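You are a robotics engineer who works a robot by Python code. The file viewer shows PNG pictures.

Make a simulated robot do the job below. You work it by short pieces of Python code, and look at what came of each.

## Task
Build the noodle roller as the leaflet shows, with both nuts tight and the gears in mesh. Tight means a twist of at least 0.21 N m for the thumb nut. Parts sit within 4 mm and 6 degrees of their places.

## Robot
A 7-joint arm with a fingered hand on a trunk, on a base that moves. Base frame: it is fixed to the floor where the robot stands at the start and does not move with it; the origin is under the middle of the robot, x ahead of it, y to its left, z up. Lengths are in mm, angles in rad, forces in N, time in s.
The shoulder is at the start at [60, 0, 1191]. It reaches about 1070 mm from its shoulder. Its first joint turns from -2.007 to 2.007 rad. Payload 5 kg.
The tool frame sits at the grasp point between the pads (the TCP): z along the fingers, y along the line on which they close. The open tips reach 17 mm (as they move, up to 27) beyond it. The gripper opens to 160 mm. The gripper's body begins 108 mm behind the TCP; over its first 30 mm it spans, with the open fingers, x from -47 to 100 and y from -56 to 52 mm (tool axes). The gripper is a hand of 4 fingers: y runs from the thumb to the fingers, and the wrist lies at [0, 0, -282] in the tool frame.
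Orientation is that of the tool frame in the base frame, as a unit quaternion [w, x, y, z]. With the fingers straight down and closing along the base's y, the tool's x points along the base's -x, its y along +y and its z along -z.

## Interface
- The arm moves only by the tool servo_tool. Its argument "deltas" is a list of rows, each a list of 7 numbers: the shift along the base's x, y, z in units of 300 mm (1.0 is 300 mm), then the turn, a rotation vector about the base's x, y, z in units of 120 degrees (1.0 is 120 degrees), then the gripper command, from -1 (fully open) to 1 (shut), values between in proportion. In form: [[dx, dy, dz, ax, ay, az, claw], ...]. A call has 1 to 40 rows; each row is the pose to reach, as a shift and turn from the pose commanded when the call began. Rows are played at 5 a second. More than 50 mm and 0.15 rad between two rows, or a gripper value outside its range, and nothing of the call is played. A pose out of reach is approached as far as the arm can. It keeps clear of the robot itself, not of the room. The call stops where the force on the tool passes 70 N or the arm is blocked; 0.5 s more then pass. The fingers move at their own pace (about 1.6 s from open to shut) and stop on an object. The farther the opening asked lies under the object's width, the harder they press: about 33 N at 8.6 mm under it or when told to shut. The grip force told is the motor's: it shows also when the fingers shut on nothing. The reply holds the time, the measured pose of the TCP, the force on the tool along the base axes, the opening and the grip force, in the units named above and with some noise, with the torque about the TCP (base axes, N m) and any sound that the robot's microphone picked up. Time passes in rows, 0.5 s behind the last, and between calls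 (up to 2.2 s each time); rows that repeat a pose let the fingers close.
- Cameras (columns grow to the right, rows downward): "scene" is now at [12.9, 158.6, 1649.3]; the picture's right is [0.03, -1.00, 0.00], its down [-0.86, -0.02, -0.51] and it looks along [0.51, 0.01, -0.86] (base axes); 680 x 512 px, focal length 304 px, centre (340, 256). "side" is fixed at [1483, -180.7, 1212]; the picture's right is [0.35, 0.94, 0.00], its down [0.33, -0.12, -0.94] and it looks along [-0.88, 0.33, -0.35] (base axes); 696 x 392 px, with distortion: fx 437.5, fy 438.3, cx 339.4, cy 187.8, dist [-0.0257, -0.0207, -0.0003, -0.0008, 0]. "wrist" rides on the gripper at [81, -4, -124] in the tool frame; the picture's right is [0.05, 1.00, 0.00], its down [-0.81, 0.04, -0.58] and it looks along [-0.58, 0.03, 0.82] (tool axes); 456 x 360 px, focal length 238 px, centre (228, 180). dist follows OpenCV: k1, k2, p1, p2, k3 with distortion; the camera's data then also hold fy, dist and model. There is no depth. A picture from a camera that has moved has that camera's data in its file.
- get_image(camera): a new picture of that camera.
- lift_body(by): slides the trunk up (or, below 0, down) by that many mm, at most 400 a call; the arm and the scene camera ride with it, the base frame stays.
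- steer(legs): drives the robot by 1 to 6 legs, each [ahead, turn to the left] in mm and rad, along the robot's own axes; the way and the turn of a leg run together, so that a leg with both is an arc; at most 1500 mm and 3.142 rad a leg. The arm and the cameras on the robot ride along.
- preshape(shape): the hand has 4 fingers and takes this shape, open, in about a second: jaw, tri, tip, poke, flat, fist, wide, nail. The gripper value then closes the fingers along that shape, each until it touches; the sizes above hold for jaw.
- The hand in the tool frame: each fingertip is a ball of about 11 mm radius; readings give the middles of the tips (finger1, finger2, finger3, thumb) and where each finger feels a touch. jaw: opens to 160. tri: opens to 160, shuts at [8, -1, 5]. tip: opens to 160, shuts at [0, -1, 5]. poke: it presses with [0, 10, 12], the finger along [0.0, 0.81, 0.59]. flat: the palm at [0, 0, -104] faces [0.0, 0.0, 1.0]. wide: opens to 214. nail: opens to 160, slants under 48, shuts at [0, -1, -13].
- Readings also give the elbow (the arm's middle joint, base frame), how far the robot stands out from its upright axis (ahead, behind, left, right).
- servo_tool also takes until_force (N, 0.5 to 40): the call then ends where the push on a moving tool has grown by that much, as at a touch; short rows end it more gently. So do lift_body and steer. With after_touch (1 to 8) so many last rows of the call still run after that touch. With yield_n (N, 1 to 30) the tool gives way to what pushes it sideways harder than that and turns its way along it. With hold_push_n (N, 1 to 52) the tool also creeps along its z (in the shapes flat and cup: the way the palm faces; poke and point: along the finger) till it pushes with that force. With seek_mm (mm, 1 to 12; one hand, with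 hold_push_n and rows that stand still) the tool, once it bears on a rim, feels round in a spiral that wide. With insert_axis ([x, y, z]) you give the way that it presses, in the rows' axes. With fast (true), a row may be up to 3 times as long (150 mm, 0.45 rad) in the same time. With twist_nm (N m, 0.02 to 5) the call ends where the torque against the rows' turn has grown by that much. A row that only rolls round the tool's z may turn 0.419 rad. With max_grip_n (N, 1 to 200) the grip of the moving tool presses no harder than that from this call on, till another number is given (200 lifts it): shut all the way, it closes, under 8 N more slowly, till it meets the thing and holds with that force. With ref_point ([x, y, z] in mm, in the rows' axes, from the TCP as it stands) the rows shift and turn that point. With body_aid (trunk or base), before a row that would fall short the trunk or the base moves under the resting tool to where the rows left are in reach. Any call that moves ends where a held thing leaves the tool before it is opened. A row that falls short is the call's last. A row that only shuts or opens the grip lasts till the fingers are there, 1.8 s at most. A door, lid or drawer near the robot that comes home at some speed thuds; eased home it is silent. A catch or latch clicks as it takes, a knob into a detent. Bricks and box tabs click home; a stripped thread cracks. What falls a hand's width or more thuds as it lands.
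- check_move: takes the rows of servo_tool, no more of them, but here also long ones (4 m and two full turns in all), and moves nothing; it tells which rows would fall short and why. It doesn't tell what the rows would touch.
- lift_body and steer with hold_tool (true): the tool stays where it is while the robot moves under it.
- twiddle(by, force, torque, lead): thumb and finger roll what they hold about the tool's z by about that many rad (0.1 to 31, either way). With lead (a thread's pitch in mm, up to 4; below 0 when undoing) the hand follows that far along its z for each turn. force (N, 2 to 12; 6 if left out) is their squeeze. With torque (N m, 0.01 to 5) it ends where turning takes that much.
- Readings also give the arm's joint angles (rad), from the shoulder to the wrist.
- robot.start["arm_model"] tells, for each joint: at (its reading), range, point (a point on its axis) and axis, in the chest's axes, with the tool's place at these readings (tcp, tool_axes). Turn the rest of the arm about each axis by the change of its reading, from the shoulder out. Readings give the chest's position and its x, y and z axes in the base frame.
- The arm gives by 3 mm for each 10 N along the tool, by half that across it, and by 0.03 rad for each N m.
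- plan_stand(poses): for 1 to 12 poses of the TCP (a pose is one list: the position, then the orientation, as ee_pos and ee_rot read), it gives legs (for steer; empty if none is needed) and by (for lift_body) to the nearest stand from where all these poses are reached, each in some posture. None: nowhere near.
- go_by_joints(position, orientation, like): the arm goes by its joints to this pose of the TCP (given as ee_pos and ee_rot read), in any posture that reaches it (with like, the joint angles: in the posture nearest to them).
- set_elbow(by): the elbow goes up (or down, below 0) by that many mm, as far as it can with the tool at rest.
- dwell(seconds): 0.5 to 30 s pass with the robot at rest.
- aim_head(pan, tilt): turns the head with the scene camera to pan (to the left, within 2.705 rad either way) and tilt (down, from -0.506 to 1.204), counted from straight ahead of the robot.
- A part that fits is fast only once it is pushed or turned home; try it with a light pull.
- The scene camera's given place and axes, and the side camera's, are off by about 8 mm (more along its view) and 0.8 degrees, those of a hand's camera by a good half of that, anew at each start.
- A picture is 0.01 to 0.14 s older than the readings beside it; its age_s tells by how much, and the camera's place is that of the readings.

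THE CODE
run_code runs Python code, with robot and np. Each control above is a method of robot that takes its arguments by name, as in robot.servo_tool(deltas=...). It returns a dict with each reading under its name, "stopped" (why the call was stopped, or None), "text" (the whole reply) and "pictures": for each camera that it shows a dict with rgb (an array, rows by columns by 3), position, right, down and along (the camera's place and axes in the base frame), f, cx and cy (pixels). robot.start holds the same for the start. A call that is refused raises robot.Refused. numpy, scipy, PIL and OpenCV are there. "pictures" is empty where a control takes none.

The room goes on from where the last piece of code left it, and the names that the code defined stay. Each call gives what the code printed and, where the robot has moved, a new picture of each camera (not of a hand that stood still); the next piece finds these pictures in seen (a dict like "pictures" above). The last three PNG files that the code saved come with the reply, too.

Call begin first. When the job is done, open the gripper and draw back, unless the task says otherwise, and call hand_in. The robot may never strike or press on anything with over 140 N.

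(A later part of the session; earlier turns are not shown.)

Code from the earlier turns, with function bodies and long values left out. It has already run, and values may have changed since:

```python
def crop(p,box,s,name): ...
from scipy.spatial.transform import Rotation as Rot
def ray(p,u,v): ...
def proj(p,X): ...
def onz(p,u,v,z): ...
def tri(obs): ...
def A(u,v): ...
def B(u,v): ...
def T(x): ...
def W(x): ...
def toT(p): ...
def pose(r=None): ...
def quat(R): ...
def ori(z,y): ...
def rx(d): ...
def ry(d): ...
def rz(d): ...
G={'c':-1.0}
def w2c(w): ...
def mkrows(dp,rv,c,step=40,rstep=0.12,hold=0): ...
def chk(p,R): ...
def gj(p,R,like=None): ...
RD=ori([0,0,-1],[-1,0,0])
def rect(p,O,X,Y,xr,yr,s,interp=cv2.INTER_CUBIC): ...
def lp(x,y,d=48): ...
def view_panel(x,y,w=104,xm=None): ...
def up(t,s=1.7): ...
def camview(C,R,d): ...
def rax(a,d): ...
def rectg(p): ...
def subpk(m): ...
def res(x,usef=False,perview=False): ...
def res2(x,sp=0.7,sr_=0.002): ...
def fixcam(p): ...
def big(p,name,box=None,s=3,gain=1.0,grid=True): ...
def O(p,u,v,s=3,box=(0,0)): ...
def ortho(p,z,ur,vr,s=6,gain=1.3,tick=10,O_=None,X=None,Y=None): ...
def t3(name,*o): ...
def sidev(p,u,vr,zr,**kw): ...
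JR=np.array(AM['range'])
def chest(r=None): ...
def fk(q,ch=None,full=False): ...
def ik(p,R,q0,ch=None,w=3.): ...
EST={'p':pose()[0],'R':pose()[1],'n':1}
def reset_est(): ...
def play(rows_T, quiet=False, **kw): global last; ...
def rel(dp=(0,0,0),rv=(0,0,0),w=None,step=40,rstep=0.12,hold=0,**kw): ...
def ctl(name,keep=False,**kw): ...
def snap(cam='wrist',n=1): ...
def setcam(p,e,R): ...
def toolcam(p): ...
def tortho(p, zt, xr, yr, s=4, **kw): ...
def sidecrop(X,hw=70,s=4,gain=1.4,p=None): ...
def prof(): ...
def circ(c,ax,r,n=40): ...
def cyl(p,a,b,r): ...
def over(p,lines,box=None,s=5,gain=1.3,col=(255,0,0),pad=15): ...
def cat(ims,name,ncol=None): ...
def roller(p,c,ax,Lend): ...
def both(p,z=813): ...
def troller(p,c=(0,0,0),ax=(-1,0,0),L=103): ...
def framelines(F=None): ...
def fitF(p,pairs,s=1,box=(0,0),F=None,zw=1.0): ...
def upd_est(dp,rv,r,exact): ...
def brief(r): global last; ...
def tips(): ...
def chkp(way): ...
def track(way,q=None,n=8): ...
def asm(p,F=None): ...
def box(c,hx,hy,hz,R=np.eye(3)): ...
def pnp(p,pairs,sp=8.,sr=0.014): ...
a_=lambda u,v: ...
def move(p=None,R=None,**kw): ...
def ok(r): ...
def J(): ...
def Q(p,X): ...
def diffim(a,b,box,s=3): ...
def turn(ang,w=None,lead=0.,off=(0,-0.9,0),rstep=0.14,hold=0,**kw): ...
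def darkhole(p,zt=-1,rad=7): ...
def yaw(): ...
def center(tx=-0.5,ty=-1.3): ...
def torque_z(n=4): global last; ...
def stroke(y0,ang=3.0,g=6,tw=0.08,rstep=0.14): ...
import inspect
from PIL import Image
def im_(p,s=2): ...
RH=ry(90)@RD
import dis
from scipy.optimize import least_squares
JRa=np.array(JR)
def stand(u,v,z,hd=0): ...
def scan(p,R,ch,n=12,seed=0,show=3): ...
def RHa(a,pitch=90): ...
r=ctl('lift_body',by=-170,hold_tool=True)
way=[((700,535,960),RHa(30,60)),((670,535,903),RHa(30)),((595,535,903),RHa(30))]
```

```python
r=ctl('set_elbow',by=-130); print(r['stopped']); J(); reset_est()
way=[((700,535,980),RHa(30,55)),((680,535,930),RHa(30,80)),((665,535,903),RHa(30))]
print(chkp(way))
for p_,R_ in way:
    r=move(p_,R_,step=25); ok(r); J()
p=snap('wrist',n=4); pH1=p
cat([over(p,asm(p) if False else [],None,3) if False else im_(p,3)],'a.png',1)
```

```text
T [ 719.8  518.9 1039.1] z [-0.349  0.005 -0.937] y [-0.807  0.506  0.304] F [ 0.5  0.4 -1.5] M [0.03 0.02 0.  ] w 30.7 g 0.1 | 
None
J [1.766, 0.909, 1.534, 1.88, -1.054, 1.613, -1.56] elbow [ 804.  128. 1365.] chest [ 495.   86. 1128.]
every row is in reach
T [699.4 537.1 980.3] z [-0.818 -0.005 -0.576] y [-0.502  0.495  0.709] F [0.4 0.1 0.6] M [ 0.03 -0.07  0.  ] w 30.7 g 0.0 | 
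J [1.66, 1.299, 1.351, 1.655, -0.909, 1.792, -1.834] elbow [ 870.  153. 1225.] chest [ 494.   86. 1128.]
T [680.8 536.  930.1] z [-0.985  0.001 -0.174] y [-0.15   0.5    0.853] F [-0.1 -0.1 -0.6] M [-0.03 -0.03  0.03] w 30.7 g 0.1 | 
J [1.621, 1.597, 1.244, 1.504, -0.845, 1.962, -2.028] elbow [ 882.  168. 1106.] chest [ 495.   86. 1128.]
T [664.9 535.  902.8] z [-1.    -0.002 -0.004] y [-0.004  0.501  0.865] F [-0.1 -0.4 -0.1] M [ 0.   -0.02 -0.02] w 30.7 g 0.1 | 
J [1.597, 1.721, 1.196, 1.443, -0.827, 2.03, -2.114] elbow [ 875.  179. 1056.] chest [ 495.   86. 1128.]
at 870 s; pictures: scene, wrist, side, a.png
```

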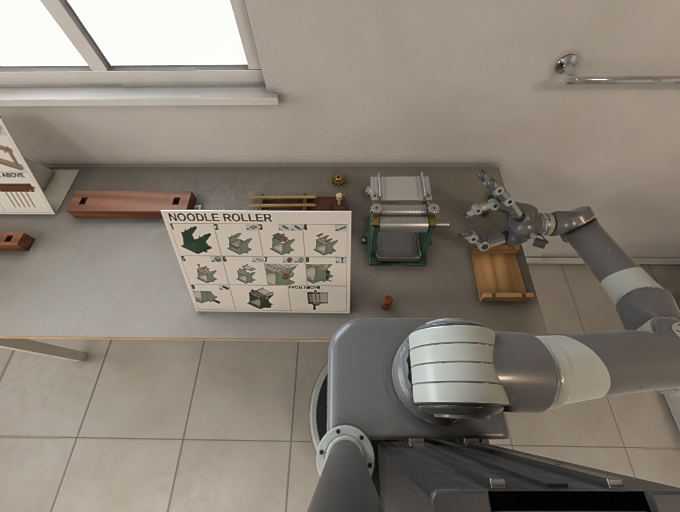

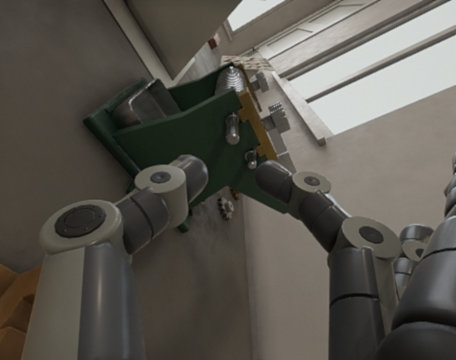

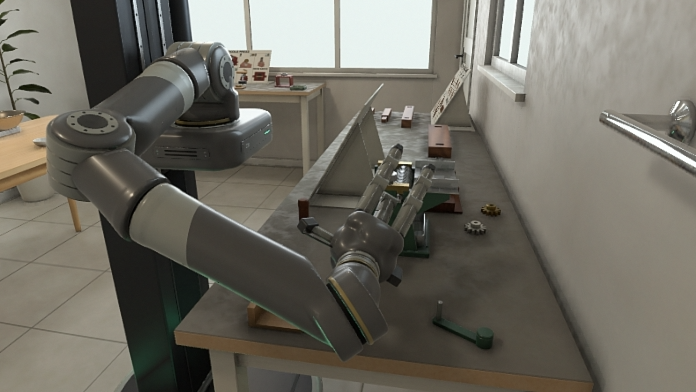

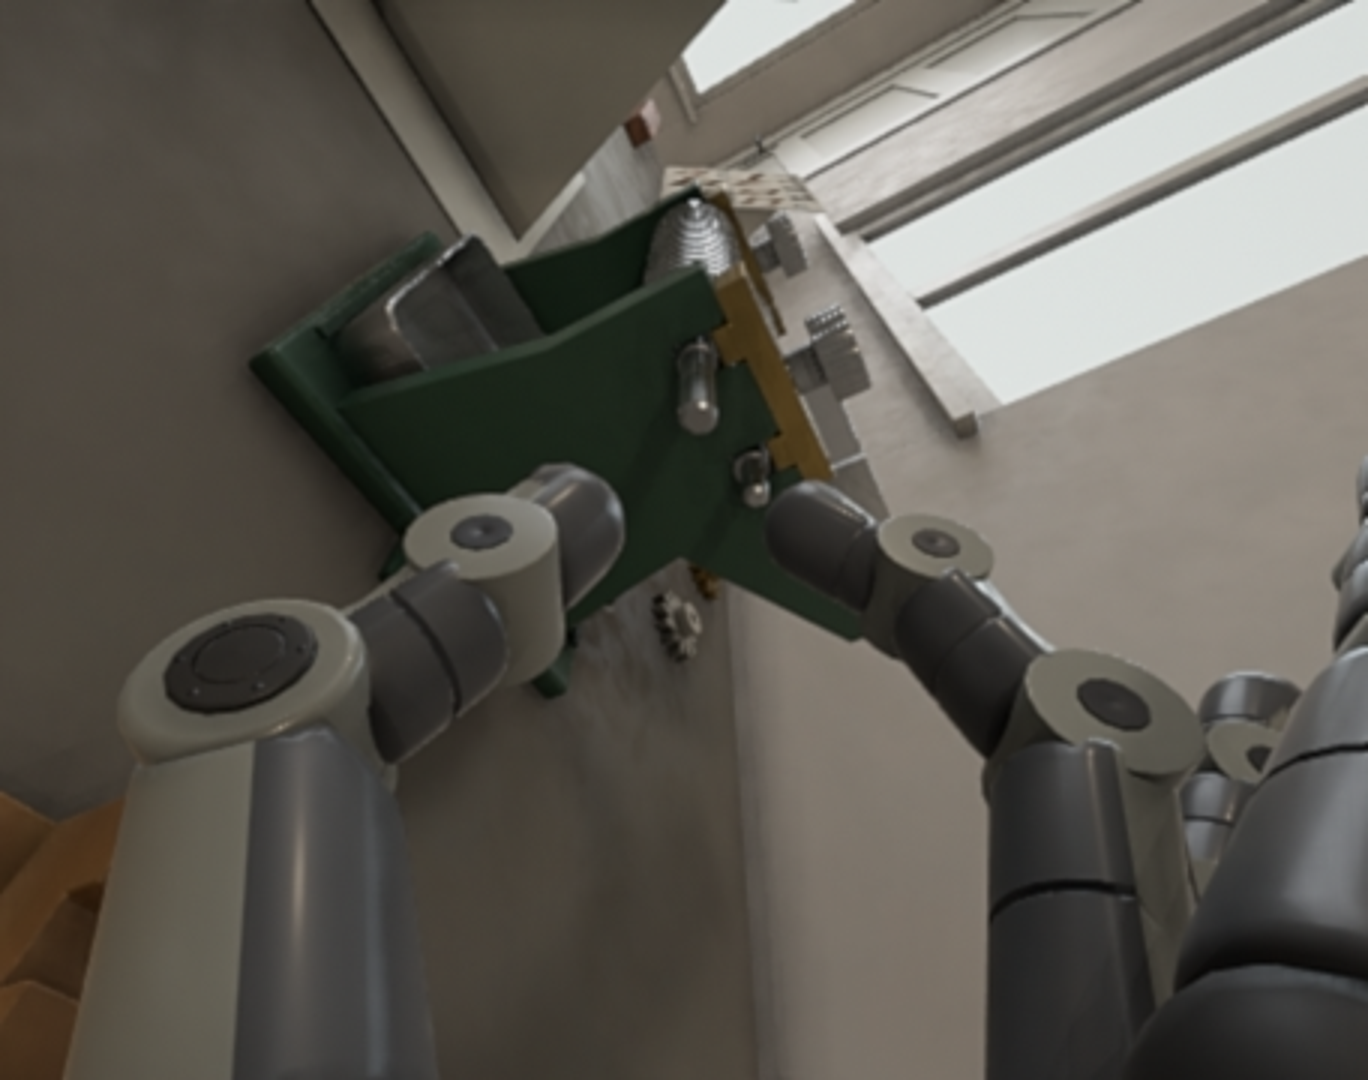

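```python
r=move((648,555,903),RHa(30),w=50,step=15,hold=2); ok(r); J()
pH2=snap('wrist',n=4)
r=move((648,555,903),RHa(90),step=15,hold=2); ok(r); J()
pH3=snap('wrist',n=4)
def shaftl(vf=534.5,vr=576.5,z=903,uf=615.5,ur=593.5):
    L=[]
    for v,ue in ((vf,uf),(vr,ur)):
        t=np.linspace(0,2*np.pi,25)
        L.append(np.c_[np.full(25,ue),v+4*np.cos(t),z+4*np.sin(t)])
        L.append(np.c_[np.full(25,574.5),v+5.75*np.cos(t),z+5.75*np.sin(t)])
    return L
def crop(p,X,hw=45,s=10,gain=1.5):
    u,v=proj(p,np.array(X,float)).ravel()[:2]
    x0=int(round(u-hw)); y0=int(round(v-hw))
    im=Image.fromarray(np.clip(p['rgb']*gain,0,255).astype(np.uint8)).crop((x0,y0,x0+2*hw,y0+2*hw)).resize((2*hw*s,2*hw*s),Image.BICUBIC)
    return im,(x0,y0)
a,o2=crop(pH2,(595,555,903)); b,o3=crop(pH3,(595,555,903)); print(o2,o3)
cat([a,b],'a.png',2)
cat([over(pH2,shaftl(),(o2[0],o2[1],o2[0]+90,o2[1]+90),10),over(pH3,shaftl(),(o3[0],o3[1],o3[0]+90,o3[1]+90),10)],'b.png',2)
```

```text
T [648.5 553.1 903.1] z [-1.    -0.002 -0.004] y [-0.004  0.501  0.865] Fm [-0.7  0.7  0.1] M [-0.03  0.03 -0.02] w 50.1 g 0.1 | 
J [1.56, 1.744, 1.223, 1.442, -0.81, 1.977, -2.059] elbow [ 872.  194. 1048.] chest [ 495.   86. 1128.]
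T [647.3 557.1 903. ] z [-1.    -0.003 -0.004] y [-0.003  1.     0.002] Fm [ 0.3 -0.2  0. ] M [0.   0.01 0.01] w 50.0 g 0.1 | 
J [1.45, 1.545, 0.97, 1.433, -0.555, 1.972, -1.239] elbow [ 875.  230. 1118.] chest [ 496.   88. 1131.]
(188, 98) (187, 98)
at 873 s; pictures: scene, wrist, side, a.png, b.png
```

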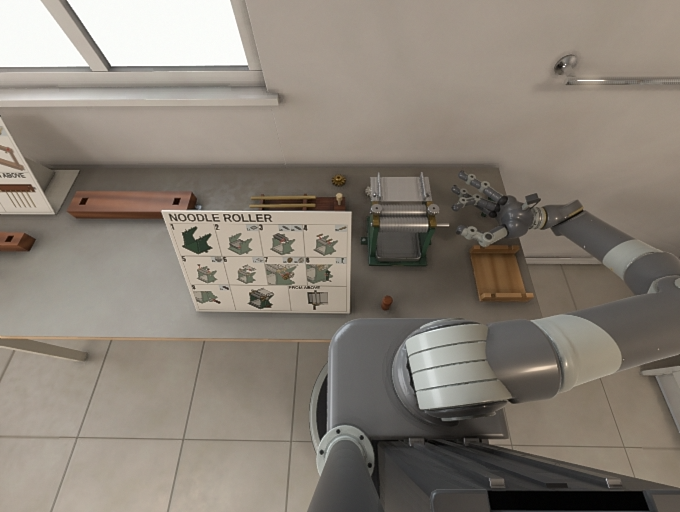

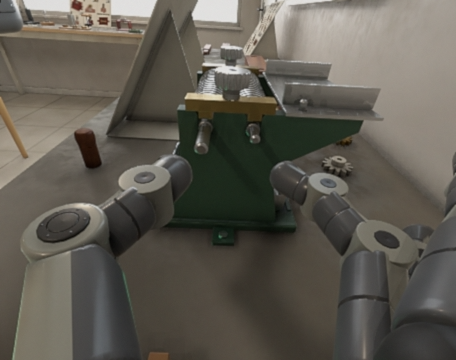

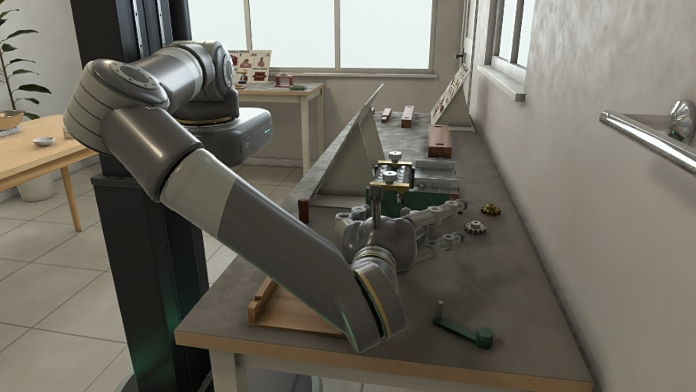

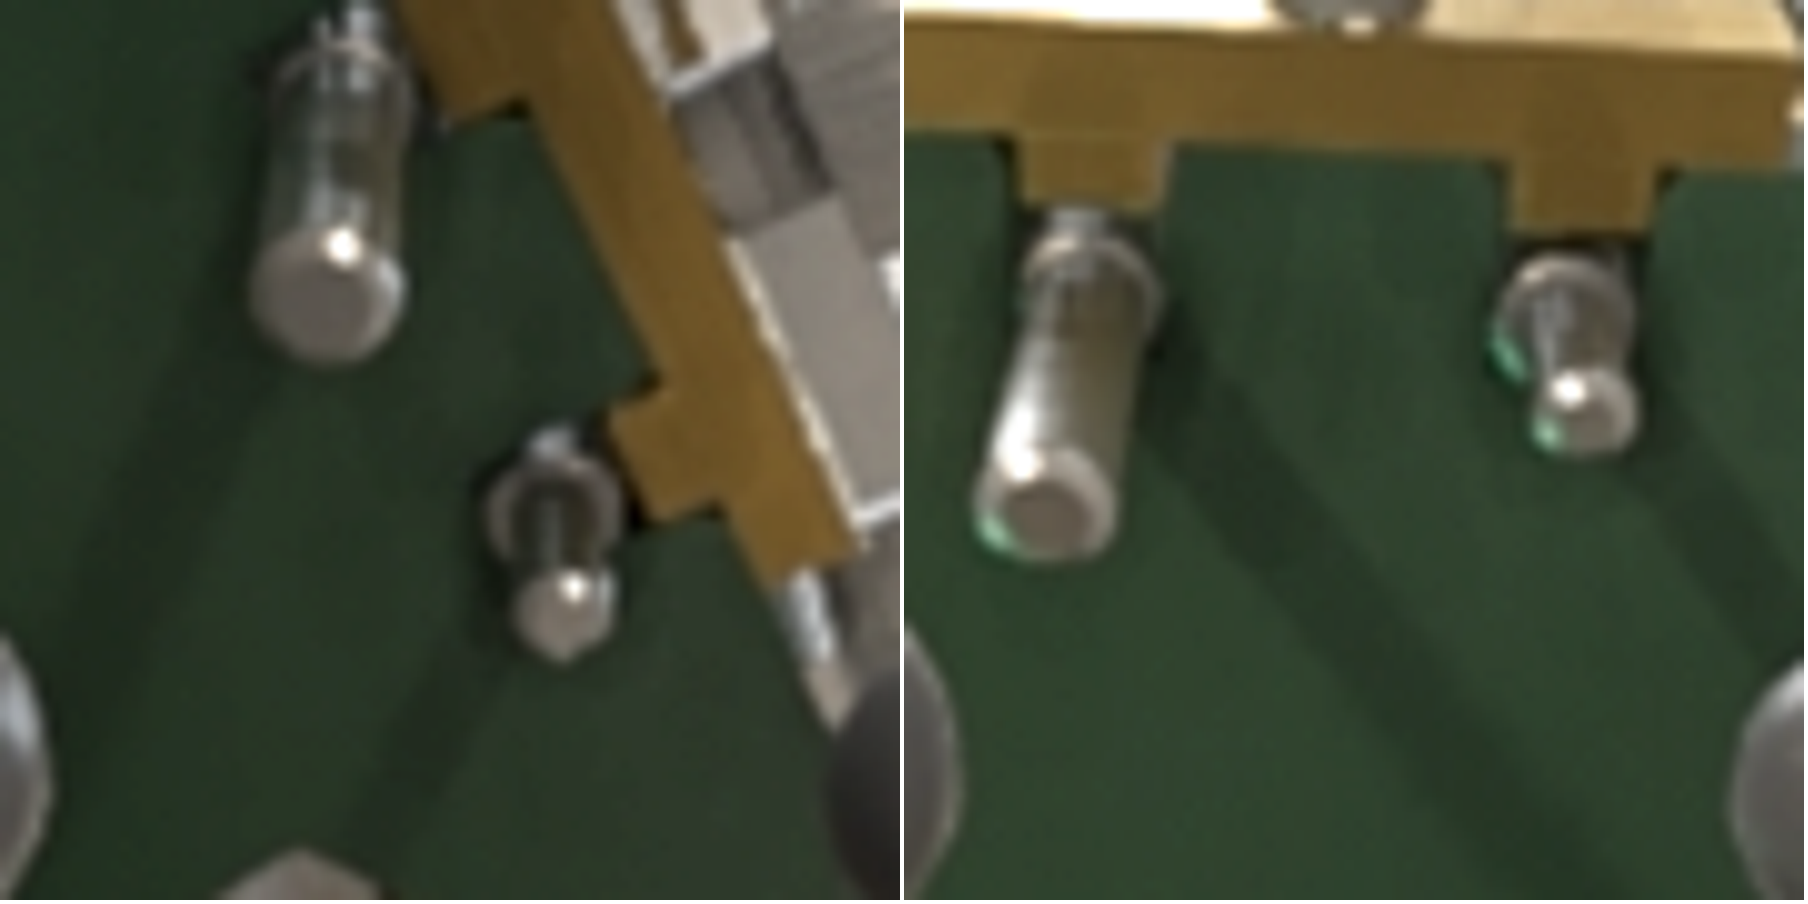

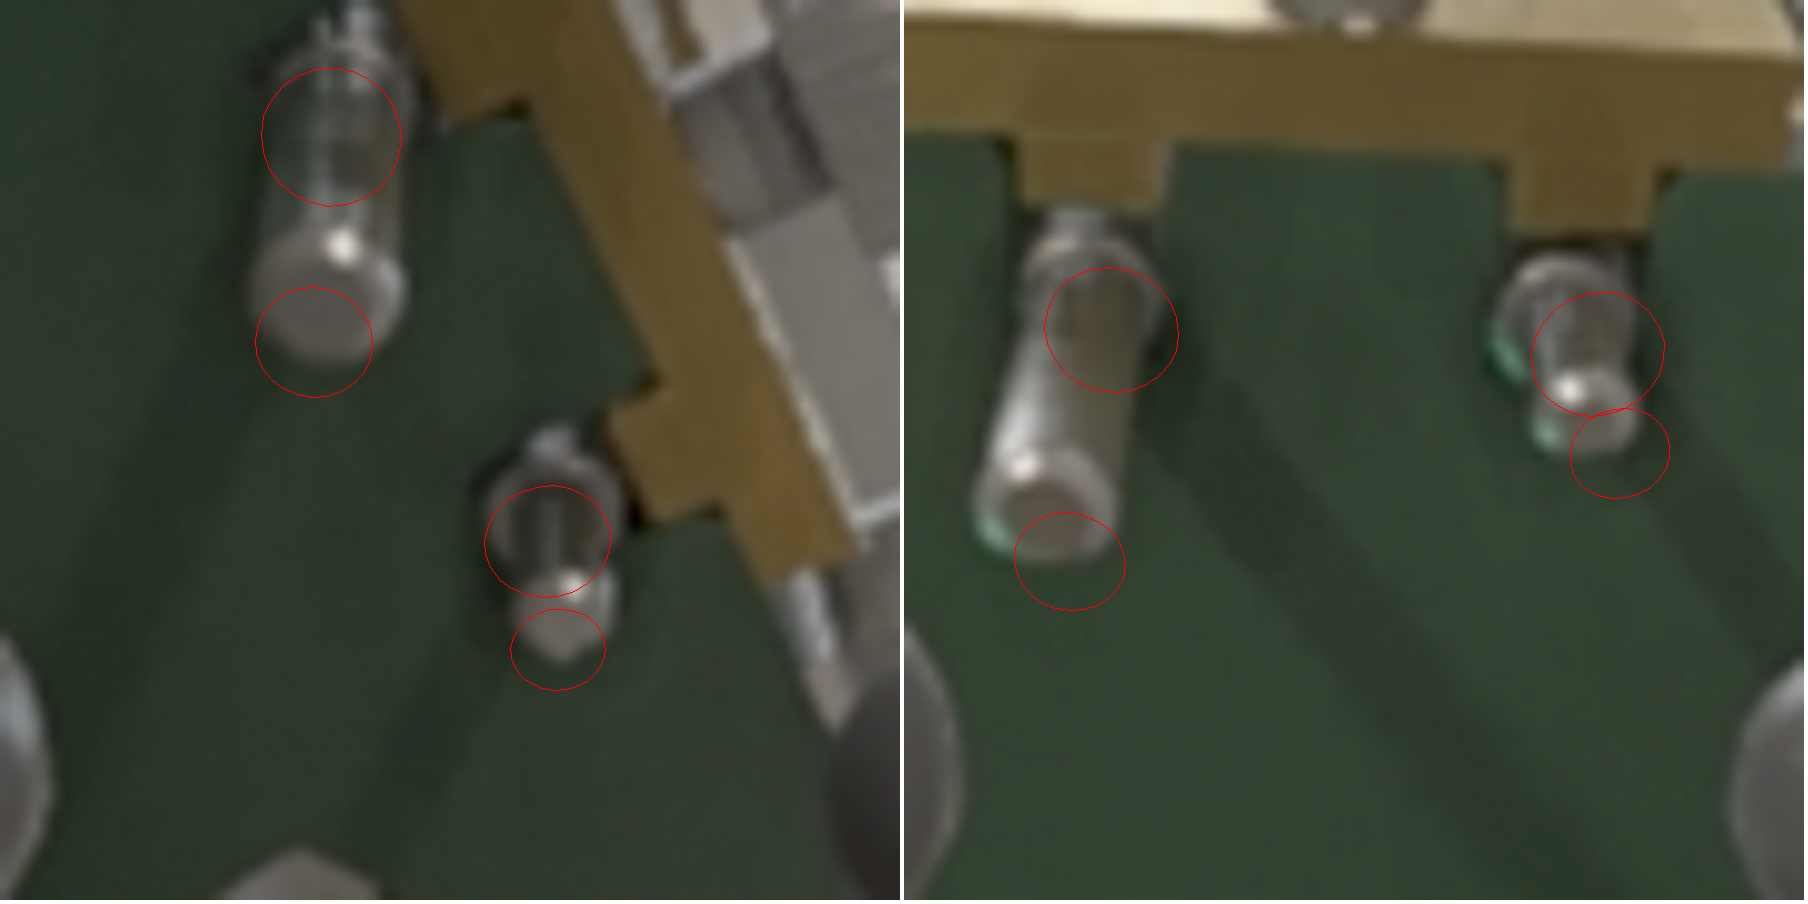

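```python
def c2(o,x,y,s=10): return (o[0]+x/s-0.5,o[1]+y/s-0.5)
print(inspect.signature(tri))
for nm,a_,b_ in (('ftip',(322,303),(144,517)),('rtip',(563,617),(684,418)),('fsh',(340,108),(184,295)),('rsh',(553,515),(659,320))):
    print(nm, tri([(pH2,*c2(o2,*a_)),(pH3,*c2(o3,*b_))]))
r=move((640,555,860),RHa(90,80),step=15,hold=2) if False else None
r=move((645,535,903),RHa(90),step=15,hold=2); ok(r)
pH4=snap('wrist',n=4)
r=move((645,600,905),RHa(30),step=15,hold=2); ok(r); J()
pH5=snap('wrist',n=4)
a,o4=crop(pH4,(595,555,905)); b,o5=crop(pH5,(595,555,905)); print(o4,o5)
cat([a,b],'a.png',2)
```

```text
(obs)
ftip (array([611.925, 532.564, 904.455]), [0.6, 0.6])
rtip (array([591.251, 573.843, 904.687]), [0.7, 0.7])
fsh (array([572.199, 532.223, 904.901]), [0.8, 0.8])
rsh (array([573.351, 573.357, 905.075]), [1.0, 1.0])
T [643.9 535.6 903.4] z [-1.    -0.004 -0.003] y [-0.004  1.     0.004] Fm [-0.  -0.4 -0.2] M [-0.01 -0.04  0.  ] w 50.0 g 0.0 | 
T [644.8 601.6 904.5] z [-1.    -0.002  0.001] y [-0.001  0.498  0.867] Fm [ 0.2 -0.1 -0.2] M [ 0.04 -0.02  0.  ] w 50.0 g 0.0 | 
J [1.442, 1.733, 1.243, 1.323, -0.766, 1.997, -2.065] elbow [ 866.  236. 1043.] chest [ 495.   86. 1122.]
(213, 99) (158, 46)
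at 877 s; pictures: scene, wrist, side, a.png
```

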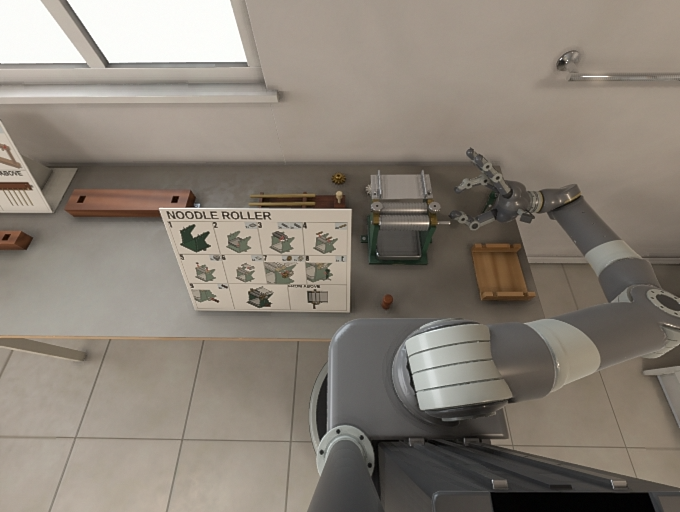

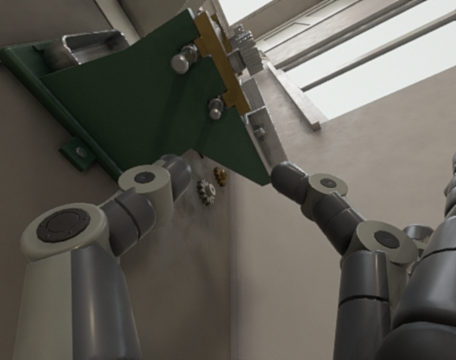

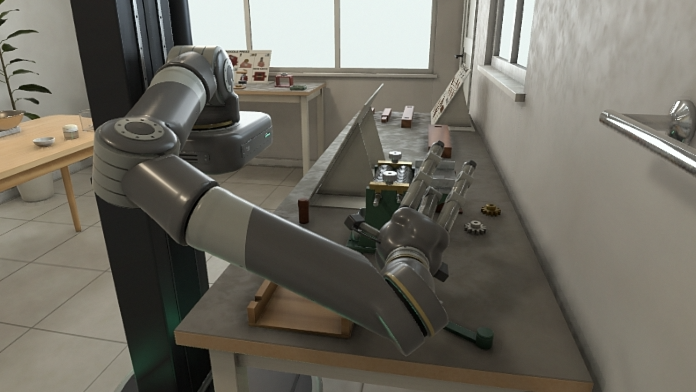

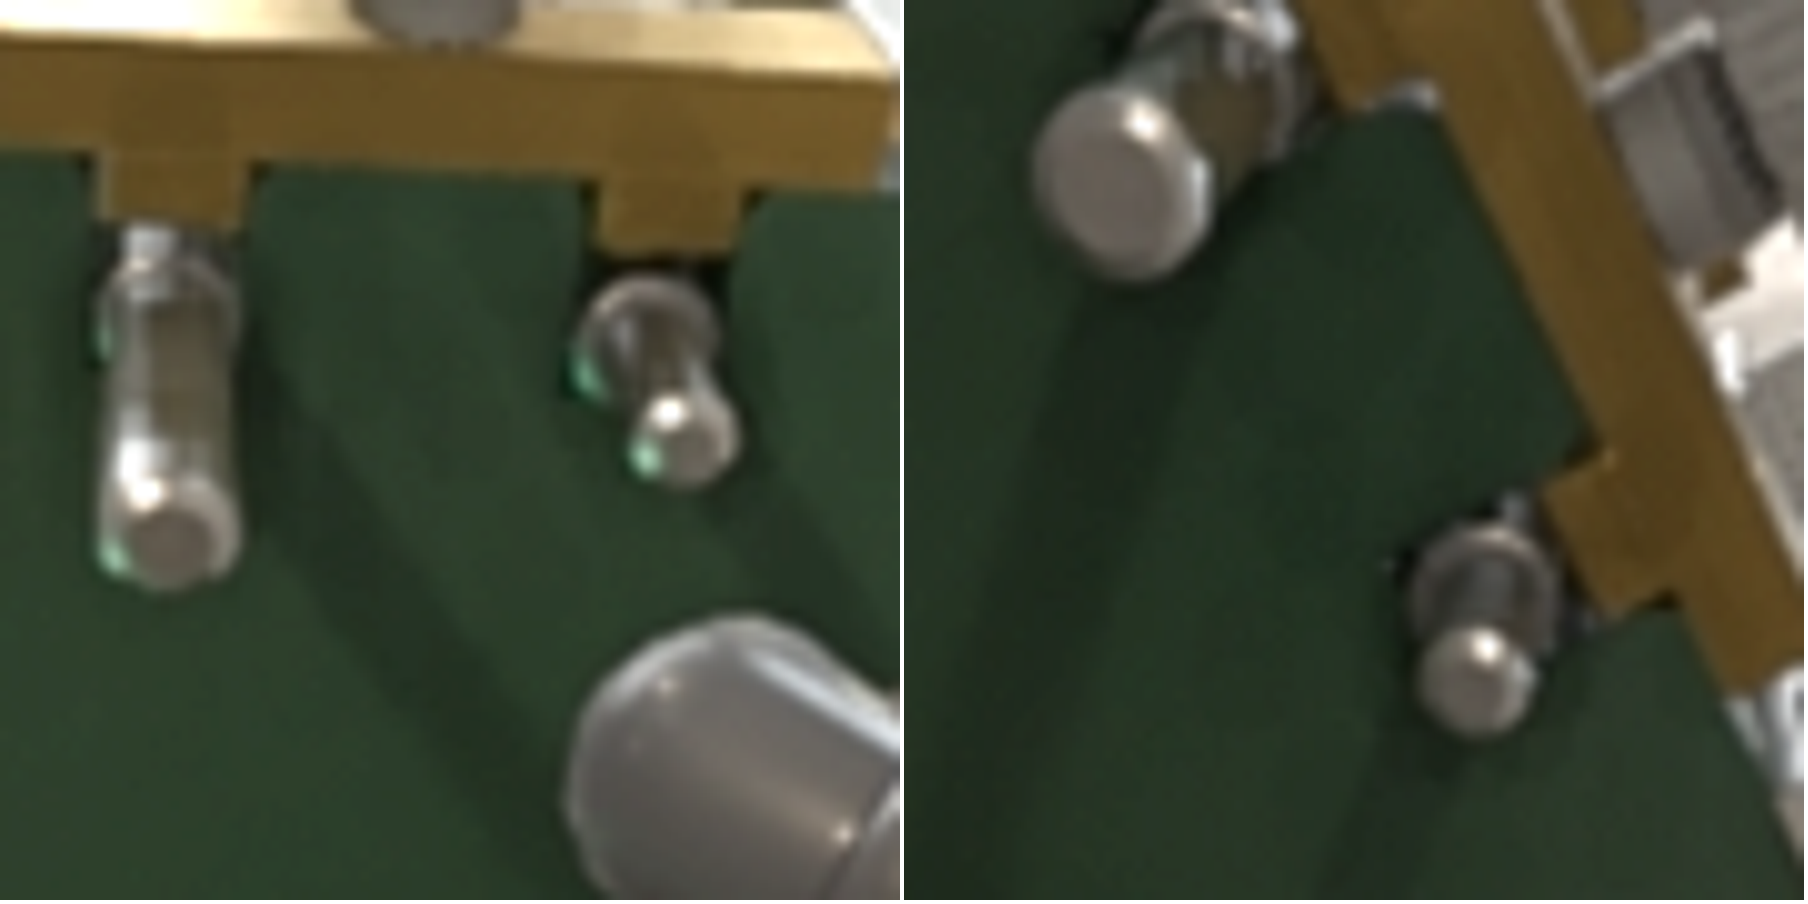

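```python
obs=dict(
 ftip=[(pH2,*c2(o2,322,303)),(pH3,*c2(o3,144,517)),(pH4,*c2(o4,172,545)),(pH5,*c2(o5,1110-904,187)),(pH1,*c2((0,0),698,418,3))],
 rtip=[(pH2,*c2(o2,563,617)),(pH3,*c2(o3,684,418)),(pH4,*c2(o4,688,447)),(pH5,*c2(o5,1474-904,686)),(pH1,*c2((0,0),757,495,3))],
 fsh=[(pH2,*c2(o2,340,108)),(pH3,*c2(o3,184,295)),(pH4,*c2(o4,168,317)),(pH5,*c2(o5,1226-904,85))],
 rsh=[(pH2,*c2(o2,553,515)),(pH3,*c2(o3,659,320)),(pH4,*c2(o4,646,340)),(pH5,*c2(o5,1485-904,597))])
for k,v in obs.items(): print(k,tri(v))
way=[((680,560,930),RHa(30,80)),((700,535,980),RHa(30,55)),((700,540,1040),RHa(30,20))]
for p_,R_ in way:
    r=move(p_,R_,step=30,quiet=True); ok(r)
J()
r=ctl('set_elbow',by=110); J(); reset_est()
way=[((560,700,1020),RD),((430,760,1000),RD)]
print(chkp(way))
```

```text
ftip (array([610.748, 532.607, 903.897]), [0.8, 0.7, 0.4, 0.8, 0.3])
rtip (array([589.96 , 574.095, 904.108]), [0.9, 0.7, 0.3, 0.9, 0.9])
fsh (array([571.608, 532.445, 904.77 ]), [0.7, 0.9, 0.2, 0.2])
rsh (array([571.644, 573.718, 904.44 ]), [1.2, 1.0, 0.6, 1.0])
J [1.702, 0.86, 1.51, 1.861, -1.002, 1.585, -1.538] elbow [ 789.  151. 1372.] chest [ 495.   87. 1122.]
T [ 700.5  541.  1039.8] z [-0.343  0.002 -0.939] y [-0.815  0.497  0.298] F [-0.6 -0.4  0. ] M [-0.05 -0.01  0.  ] w 50.4 g 0.0 | 
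J [1.197, 0.33, 0.625, 1.861, -0.297, 1.428, -2.075] elbow [ 629.  227. 1477.] chest [ 495.   86. 1121.]
every row is in reach
at 882 s; pictures: scene, wrist, side
```

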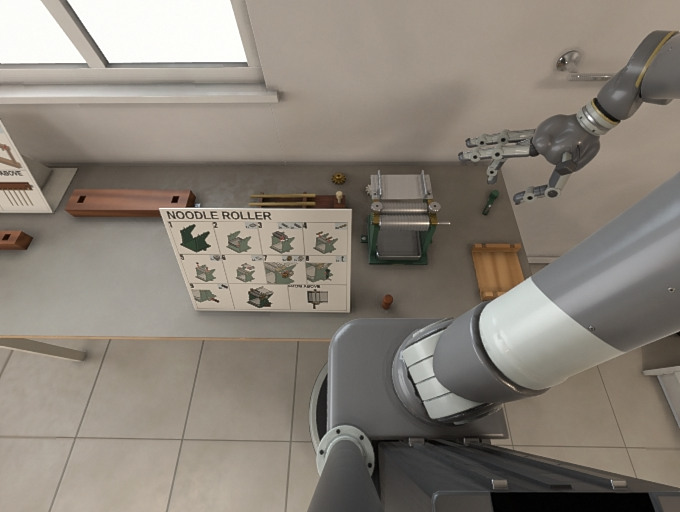

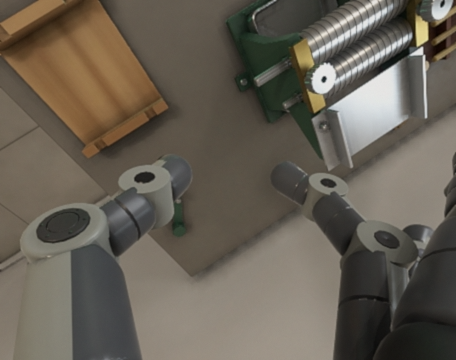

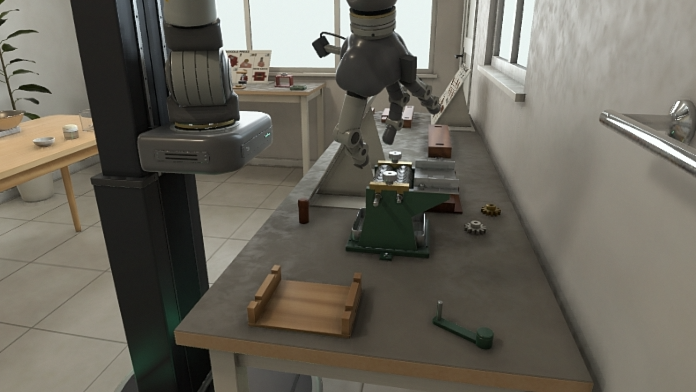

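```python
FT=np.array([610.7,532.6,904.0]); RT=np.array([590.0,574.1,904.1])
r=move((560,700,1020),RD,step=35,quiet=True); ok(r)
r=move((400,785,1000),RD,step=35,quiet=True); ok(r); J()
r=move((315,788,900),RD,w=60,step=20,hold=2); ok(r); J()
pG1=snap('wrist',n=4)
r=move((315,788,845),RD,step=15,hold=2); ok(r); J()
pG2=snap('wrist',n=4)
cat([ortho(pG1,800,(280,350),(755,825),s=12),ortho(pG2,800,(280,350),(755,825),s=12)],'a.png',2)
cat([ortho(pG1,790,(280,350),(755,825),s=12),ortho(pG2,790,(280,350),(755,825),s=12)],'b.png',2)
im_(pG2,3).save('c.png')
```

```text
Traceback (most recent call last):
  File "code102", line 2, in <module>
    r=move((560,700,1020),RD,step=35,quiet=True); ok(r)
  File "code62", line 8, in move
    return rel(dp,rv,**kw)
  File "code21", line 30, in rel
    return play(rows,**kw)
  File "code21", line 16, in play
    rows=[[float(x) for x in list(W(dp)/300)+list(W(rv)/np.radians(120))+[c]] for dp,rv,c in rows_T]
                             ~~~~^^^^^^^^^^^
TypeError: 'numpy.float64' object is not iterable
at 882 s; pictures: none, as the robot has not moved
```

```python
dis.dis(W); dis.dis(T)
import types
users=[k for k,f in globals().items() if isinstance(f,types.FunctionType) and ('RT' in f.__code__.co_names or 'FT' in f.__code__.co_names)]
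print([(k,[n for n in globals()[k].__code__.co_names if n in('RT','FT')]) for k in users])
a=np.degrees(np.arctan2(356.4,936.4)-np.arctan2(788.855,617.716)); print(a)
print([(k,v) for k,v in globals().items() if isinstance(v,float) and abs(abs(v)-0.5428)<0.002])
```

```text
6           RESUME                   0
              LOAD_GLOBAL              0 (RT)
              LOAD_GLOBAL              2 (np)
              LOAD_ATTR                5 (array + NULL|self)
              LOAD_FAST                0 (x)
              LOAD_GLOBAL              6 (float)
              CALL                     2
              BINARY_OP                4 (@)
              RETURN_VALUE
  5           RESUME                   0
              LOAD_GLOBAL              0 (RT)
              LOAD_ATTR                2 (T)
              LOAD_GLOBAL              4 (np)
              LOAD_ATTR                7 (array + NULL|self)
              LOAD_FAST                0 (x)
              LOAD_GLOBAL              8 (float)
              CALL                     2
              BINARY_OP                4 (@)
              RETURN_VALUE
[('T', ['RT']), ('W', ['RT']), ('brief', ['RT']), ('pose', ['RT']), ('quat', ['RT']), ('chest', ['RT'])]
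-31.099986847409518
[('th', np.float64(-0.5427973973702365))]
at 882 s; pictures: none, as the robot has not moved
```

```python
RT=rz(-31.1); del FT
print(T([936.4,356.4,849.9]), pose()[0], EST['p'], G)
assert np.allclose(T([936.4,356.4,849.9]),[617.716,788.855,849.9],atol=0.01)
assert np.linalg.norm(pose()[0]-[700.5,541,1039.8])<3 and np.linalg.norm(EST['p']-pose()[0])<3
TIPF=np.array([610.7,532.6,904.0]); TIPR=np.array([590.0,574.1,904.1])
KEEP={k:v for k,v in globals().items() if k in ('RT','CO','CRT','JP','JX','JA','JR','AM','RD','RW','RN','RE','FC')}
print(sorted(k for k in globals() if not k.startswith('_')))
r=move((560,700,1020),RD,step=35,quiet=True); ok(r)
r=move((400,785,1000),RD,step=35,quiet=True); ok(r); J()
r=move((315,788,900),RD,w=60,step=20,hold=2); ok(r); J()
pG1=snap('wrist',n=4)
r=move((315,788,845),RD,step=15,hold=2); ok(r); J()
pG2=snap('wrist',n=4)
cat([ortho(pG1,800,(280,350),(755,825),s=12),ortho(pG2,800,(280,350),(755,825),s=12)],'a.png',2)
cat([ortho(pG1,790,(280,350),(755,825),s=12),ortho(pG2,790,(280,350),(755,825),s=12)],'b.png',2)
im_(pG2,3).save('c.png')
```

```text
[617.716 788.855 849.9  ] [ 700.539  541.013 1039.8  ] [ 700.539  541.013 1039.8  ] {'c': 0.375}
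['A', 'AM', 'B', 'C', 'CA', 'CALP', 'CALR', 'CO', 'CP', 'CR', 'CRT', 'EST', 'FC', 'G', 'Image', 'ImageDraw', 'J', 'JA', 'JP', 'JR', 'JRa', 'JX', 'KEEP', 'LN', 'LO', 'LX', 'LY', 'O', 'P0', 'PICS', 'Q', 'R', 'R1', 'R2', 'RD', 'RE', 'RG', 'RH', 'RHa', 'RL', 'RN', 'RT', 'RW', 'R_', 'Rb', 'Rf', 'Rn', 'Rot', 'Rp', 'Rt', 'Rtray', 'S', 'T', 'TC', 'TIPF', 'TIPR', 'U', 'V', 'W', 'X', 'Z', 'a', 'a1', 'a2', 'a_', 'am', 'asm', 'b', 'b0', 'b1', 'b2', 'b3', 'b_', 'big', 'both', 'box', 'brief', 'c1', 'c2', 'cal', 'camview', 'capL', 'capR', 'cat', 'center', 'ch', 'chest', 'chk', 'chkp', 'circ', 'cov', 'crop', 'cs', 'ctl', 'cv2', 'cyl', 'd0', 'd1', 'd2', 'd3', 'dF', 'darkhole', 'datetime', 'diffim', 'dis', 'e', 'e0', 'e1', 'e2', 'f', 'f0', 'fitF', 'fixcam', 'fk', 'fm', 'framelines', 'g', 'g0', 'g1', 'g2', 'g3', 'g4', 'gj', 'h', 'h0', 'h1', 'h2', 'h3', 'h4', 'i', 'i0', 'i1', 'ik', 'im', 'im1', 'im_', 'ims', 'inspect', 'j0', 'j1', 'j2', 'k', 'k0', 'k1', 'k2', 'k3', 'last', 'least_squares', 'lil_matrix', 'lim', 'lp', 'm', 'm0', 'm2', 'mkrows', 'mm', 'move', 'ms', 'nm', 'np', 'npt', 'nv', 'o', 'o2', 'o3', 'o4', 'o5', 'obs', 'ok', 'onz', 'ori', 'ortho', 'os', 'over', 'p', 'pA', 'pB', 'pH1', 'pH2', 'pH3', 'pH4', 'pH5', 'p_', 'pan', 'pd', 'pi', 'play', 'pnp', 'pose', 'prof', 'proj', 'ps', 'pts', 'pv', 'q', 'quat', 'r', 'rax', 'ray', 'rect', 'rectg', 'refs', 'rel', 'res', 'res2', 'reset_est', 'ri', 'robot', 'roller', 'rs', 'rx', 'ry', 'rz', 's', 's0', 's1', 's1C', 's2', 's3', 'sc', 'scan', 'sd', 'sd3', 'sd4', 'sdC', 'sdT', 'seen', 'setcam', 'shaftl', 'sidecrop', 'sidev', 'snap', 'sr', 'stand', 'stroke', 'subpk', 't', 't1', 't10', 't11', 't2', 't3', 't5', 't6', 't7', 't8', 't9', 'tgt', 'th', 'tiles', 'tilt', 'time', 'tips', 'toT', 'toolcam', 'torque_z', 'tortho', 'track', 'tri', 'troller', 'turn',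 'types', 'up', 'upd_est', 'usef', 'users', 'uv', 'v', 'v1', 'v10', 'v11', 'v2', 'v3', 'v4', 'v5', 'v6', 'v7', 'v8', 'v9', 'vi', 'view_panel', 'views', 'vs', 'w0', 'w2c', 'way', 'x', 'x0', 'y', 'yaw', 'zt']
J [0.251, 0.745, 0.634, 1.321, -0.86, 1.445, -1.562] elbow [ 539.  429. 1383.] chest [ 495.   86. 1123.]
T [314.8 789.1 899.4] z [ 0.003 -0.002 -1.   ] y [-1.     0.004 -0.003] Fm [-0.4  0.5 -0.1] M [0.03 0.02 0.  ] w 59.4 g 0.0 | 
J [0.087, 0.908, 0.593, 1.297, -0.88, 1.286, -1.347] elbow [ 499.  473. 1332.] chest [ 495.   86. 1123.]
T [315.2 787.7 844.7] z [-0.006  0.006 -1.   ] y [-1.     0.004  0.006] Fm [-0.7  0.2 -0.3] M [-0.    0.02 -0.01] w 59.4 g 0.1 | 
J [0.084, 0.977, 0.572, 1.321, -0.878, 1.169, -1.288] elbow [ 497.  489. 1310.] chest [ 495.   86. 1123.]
at 889 s; pictures: scene, wrist, side, a.png, b.png, c.png
```

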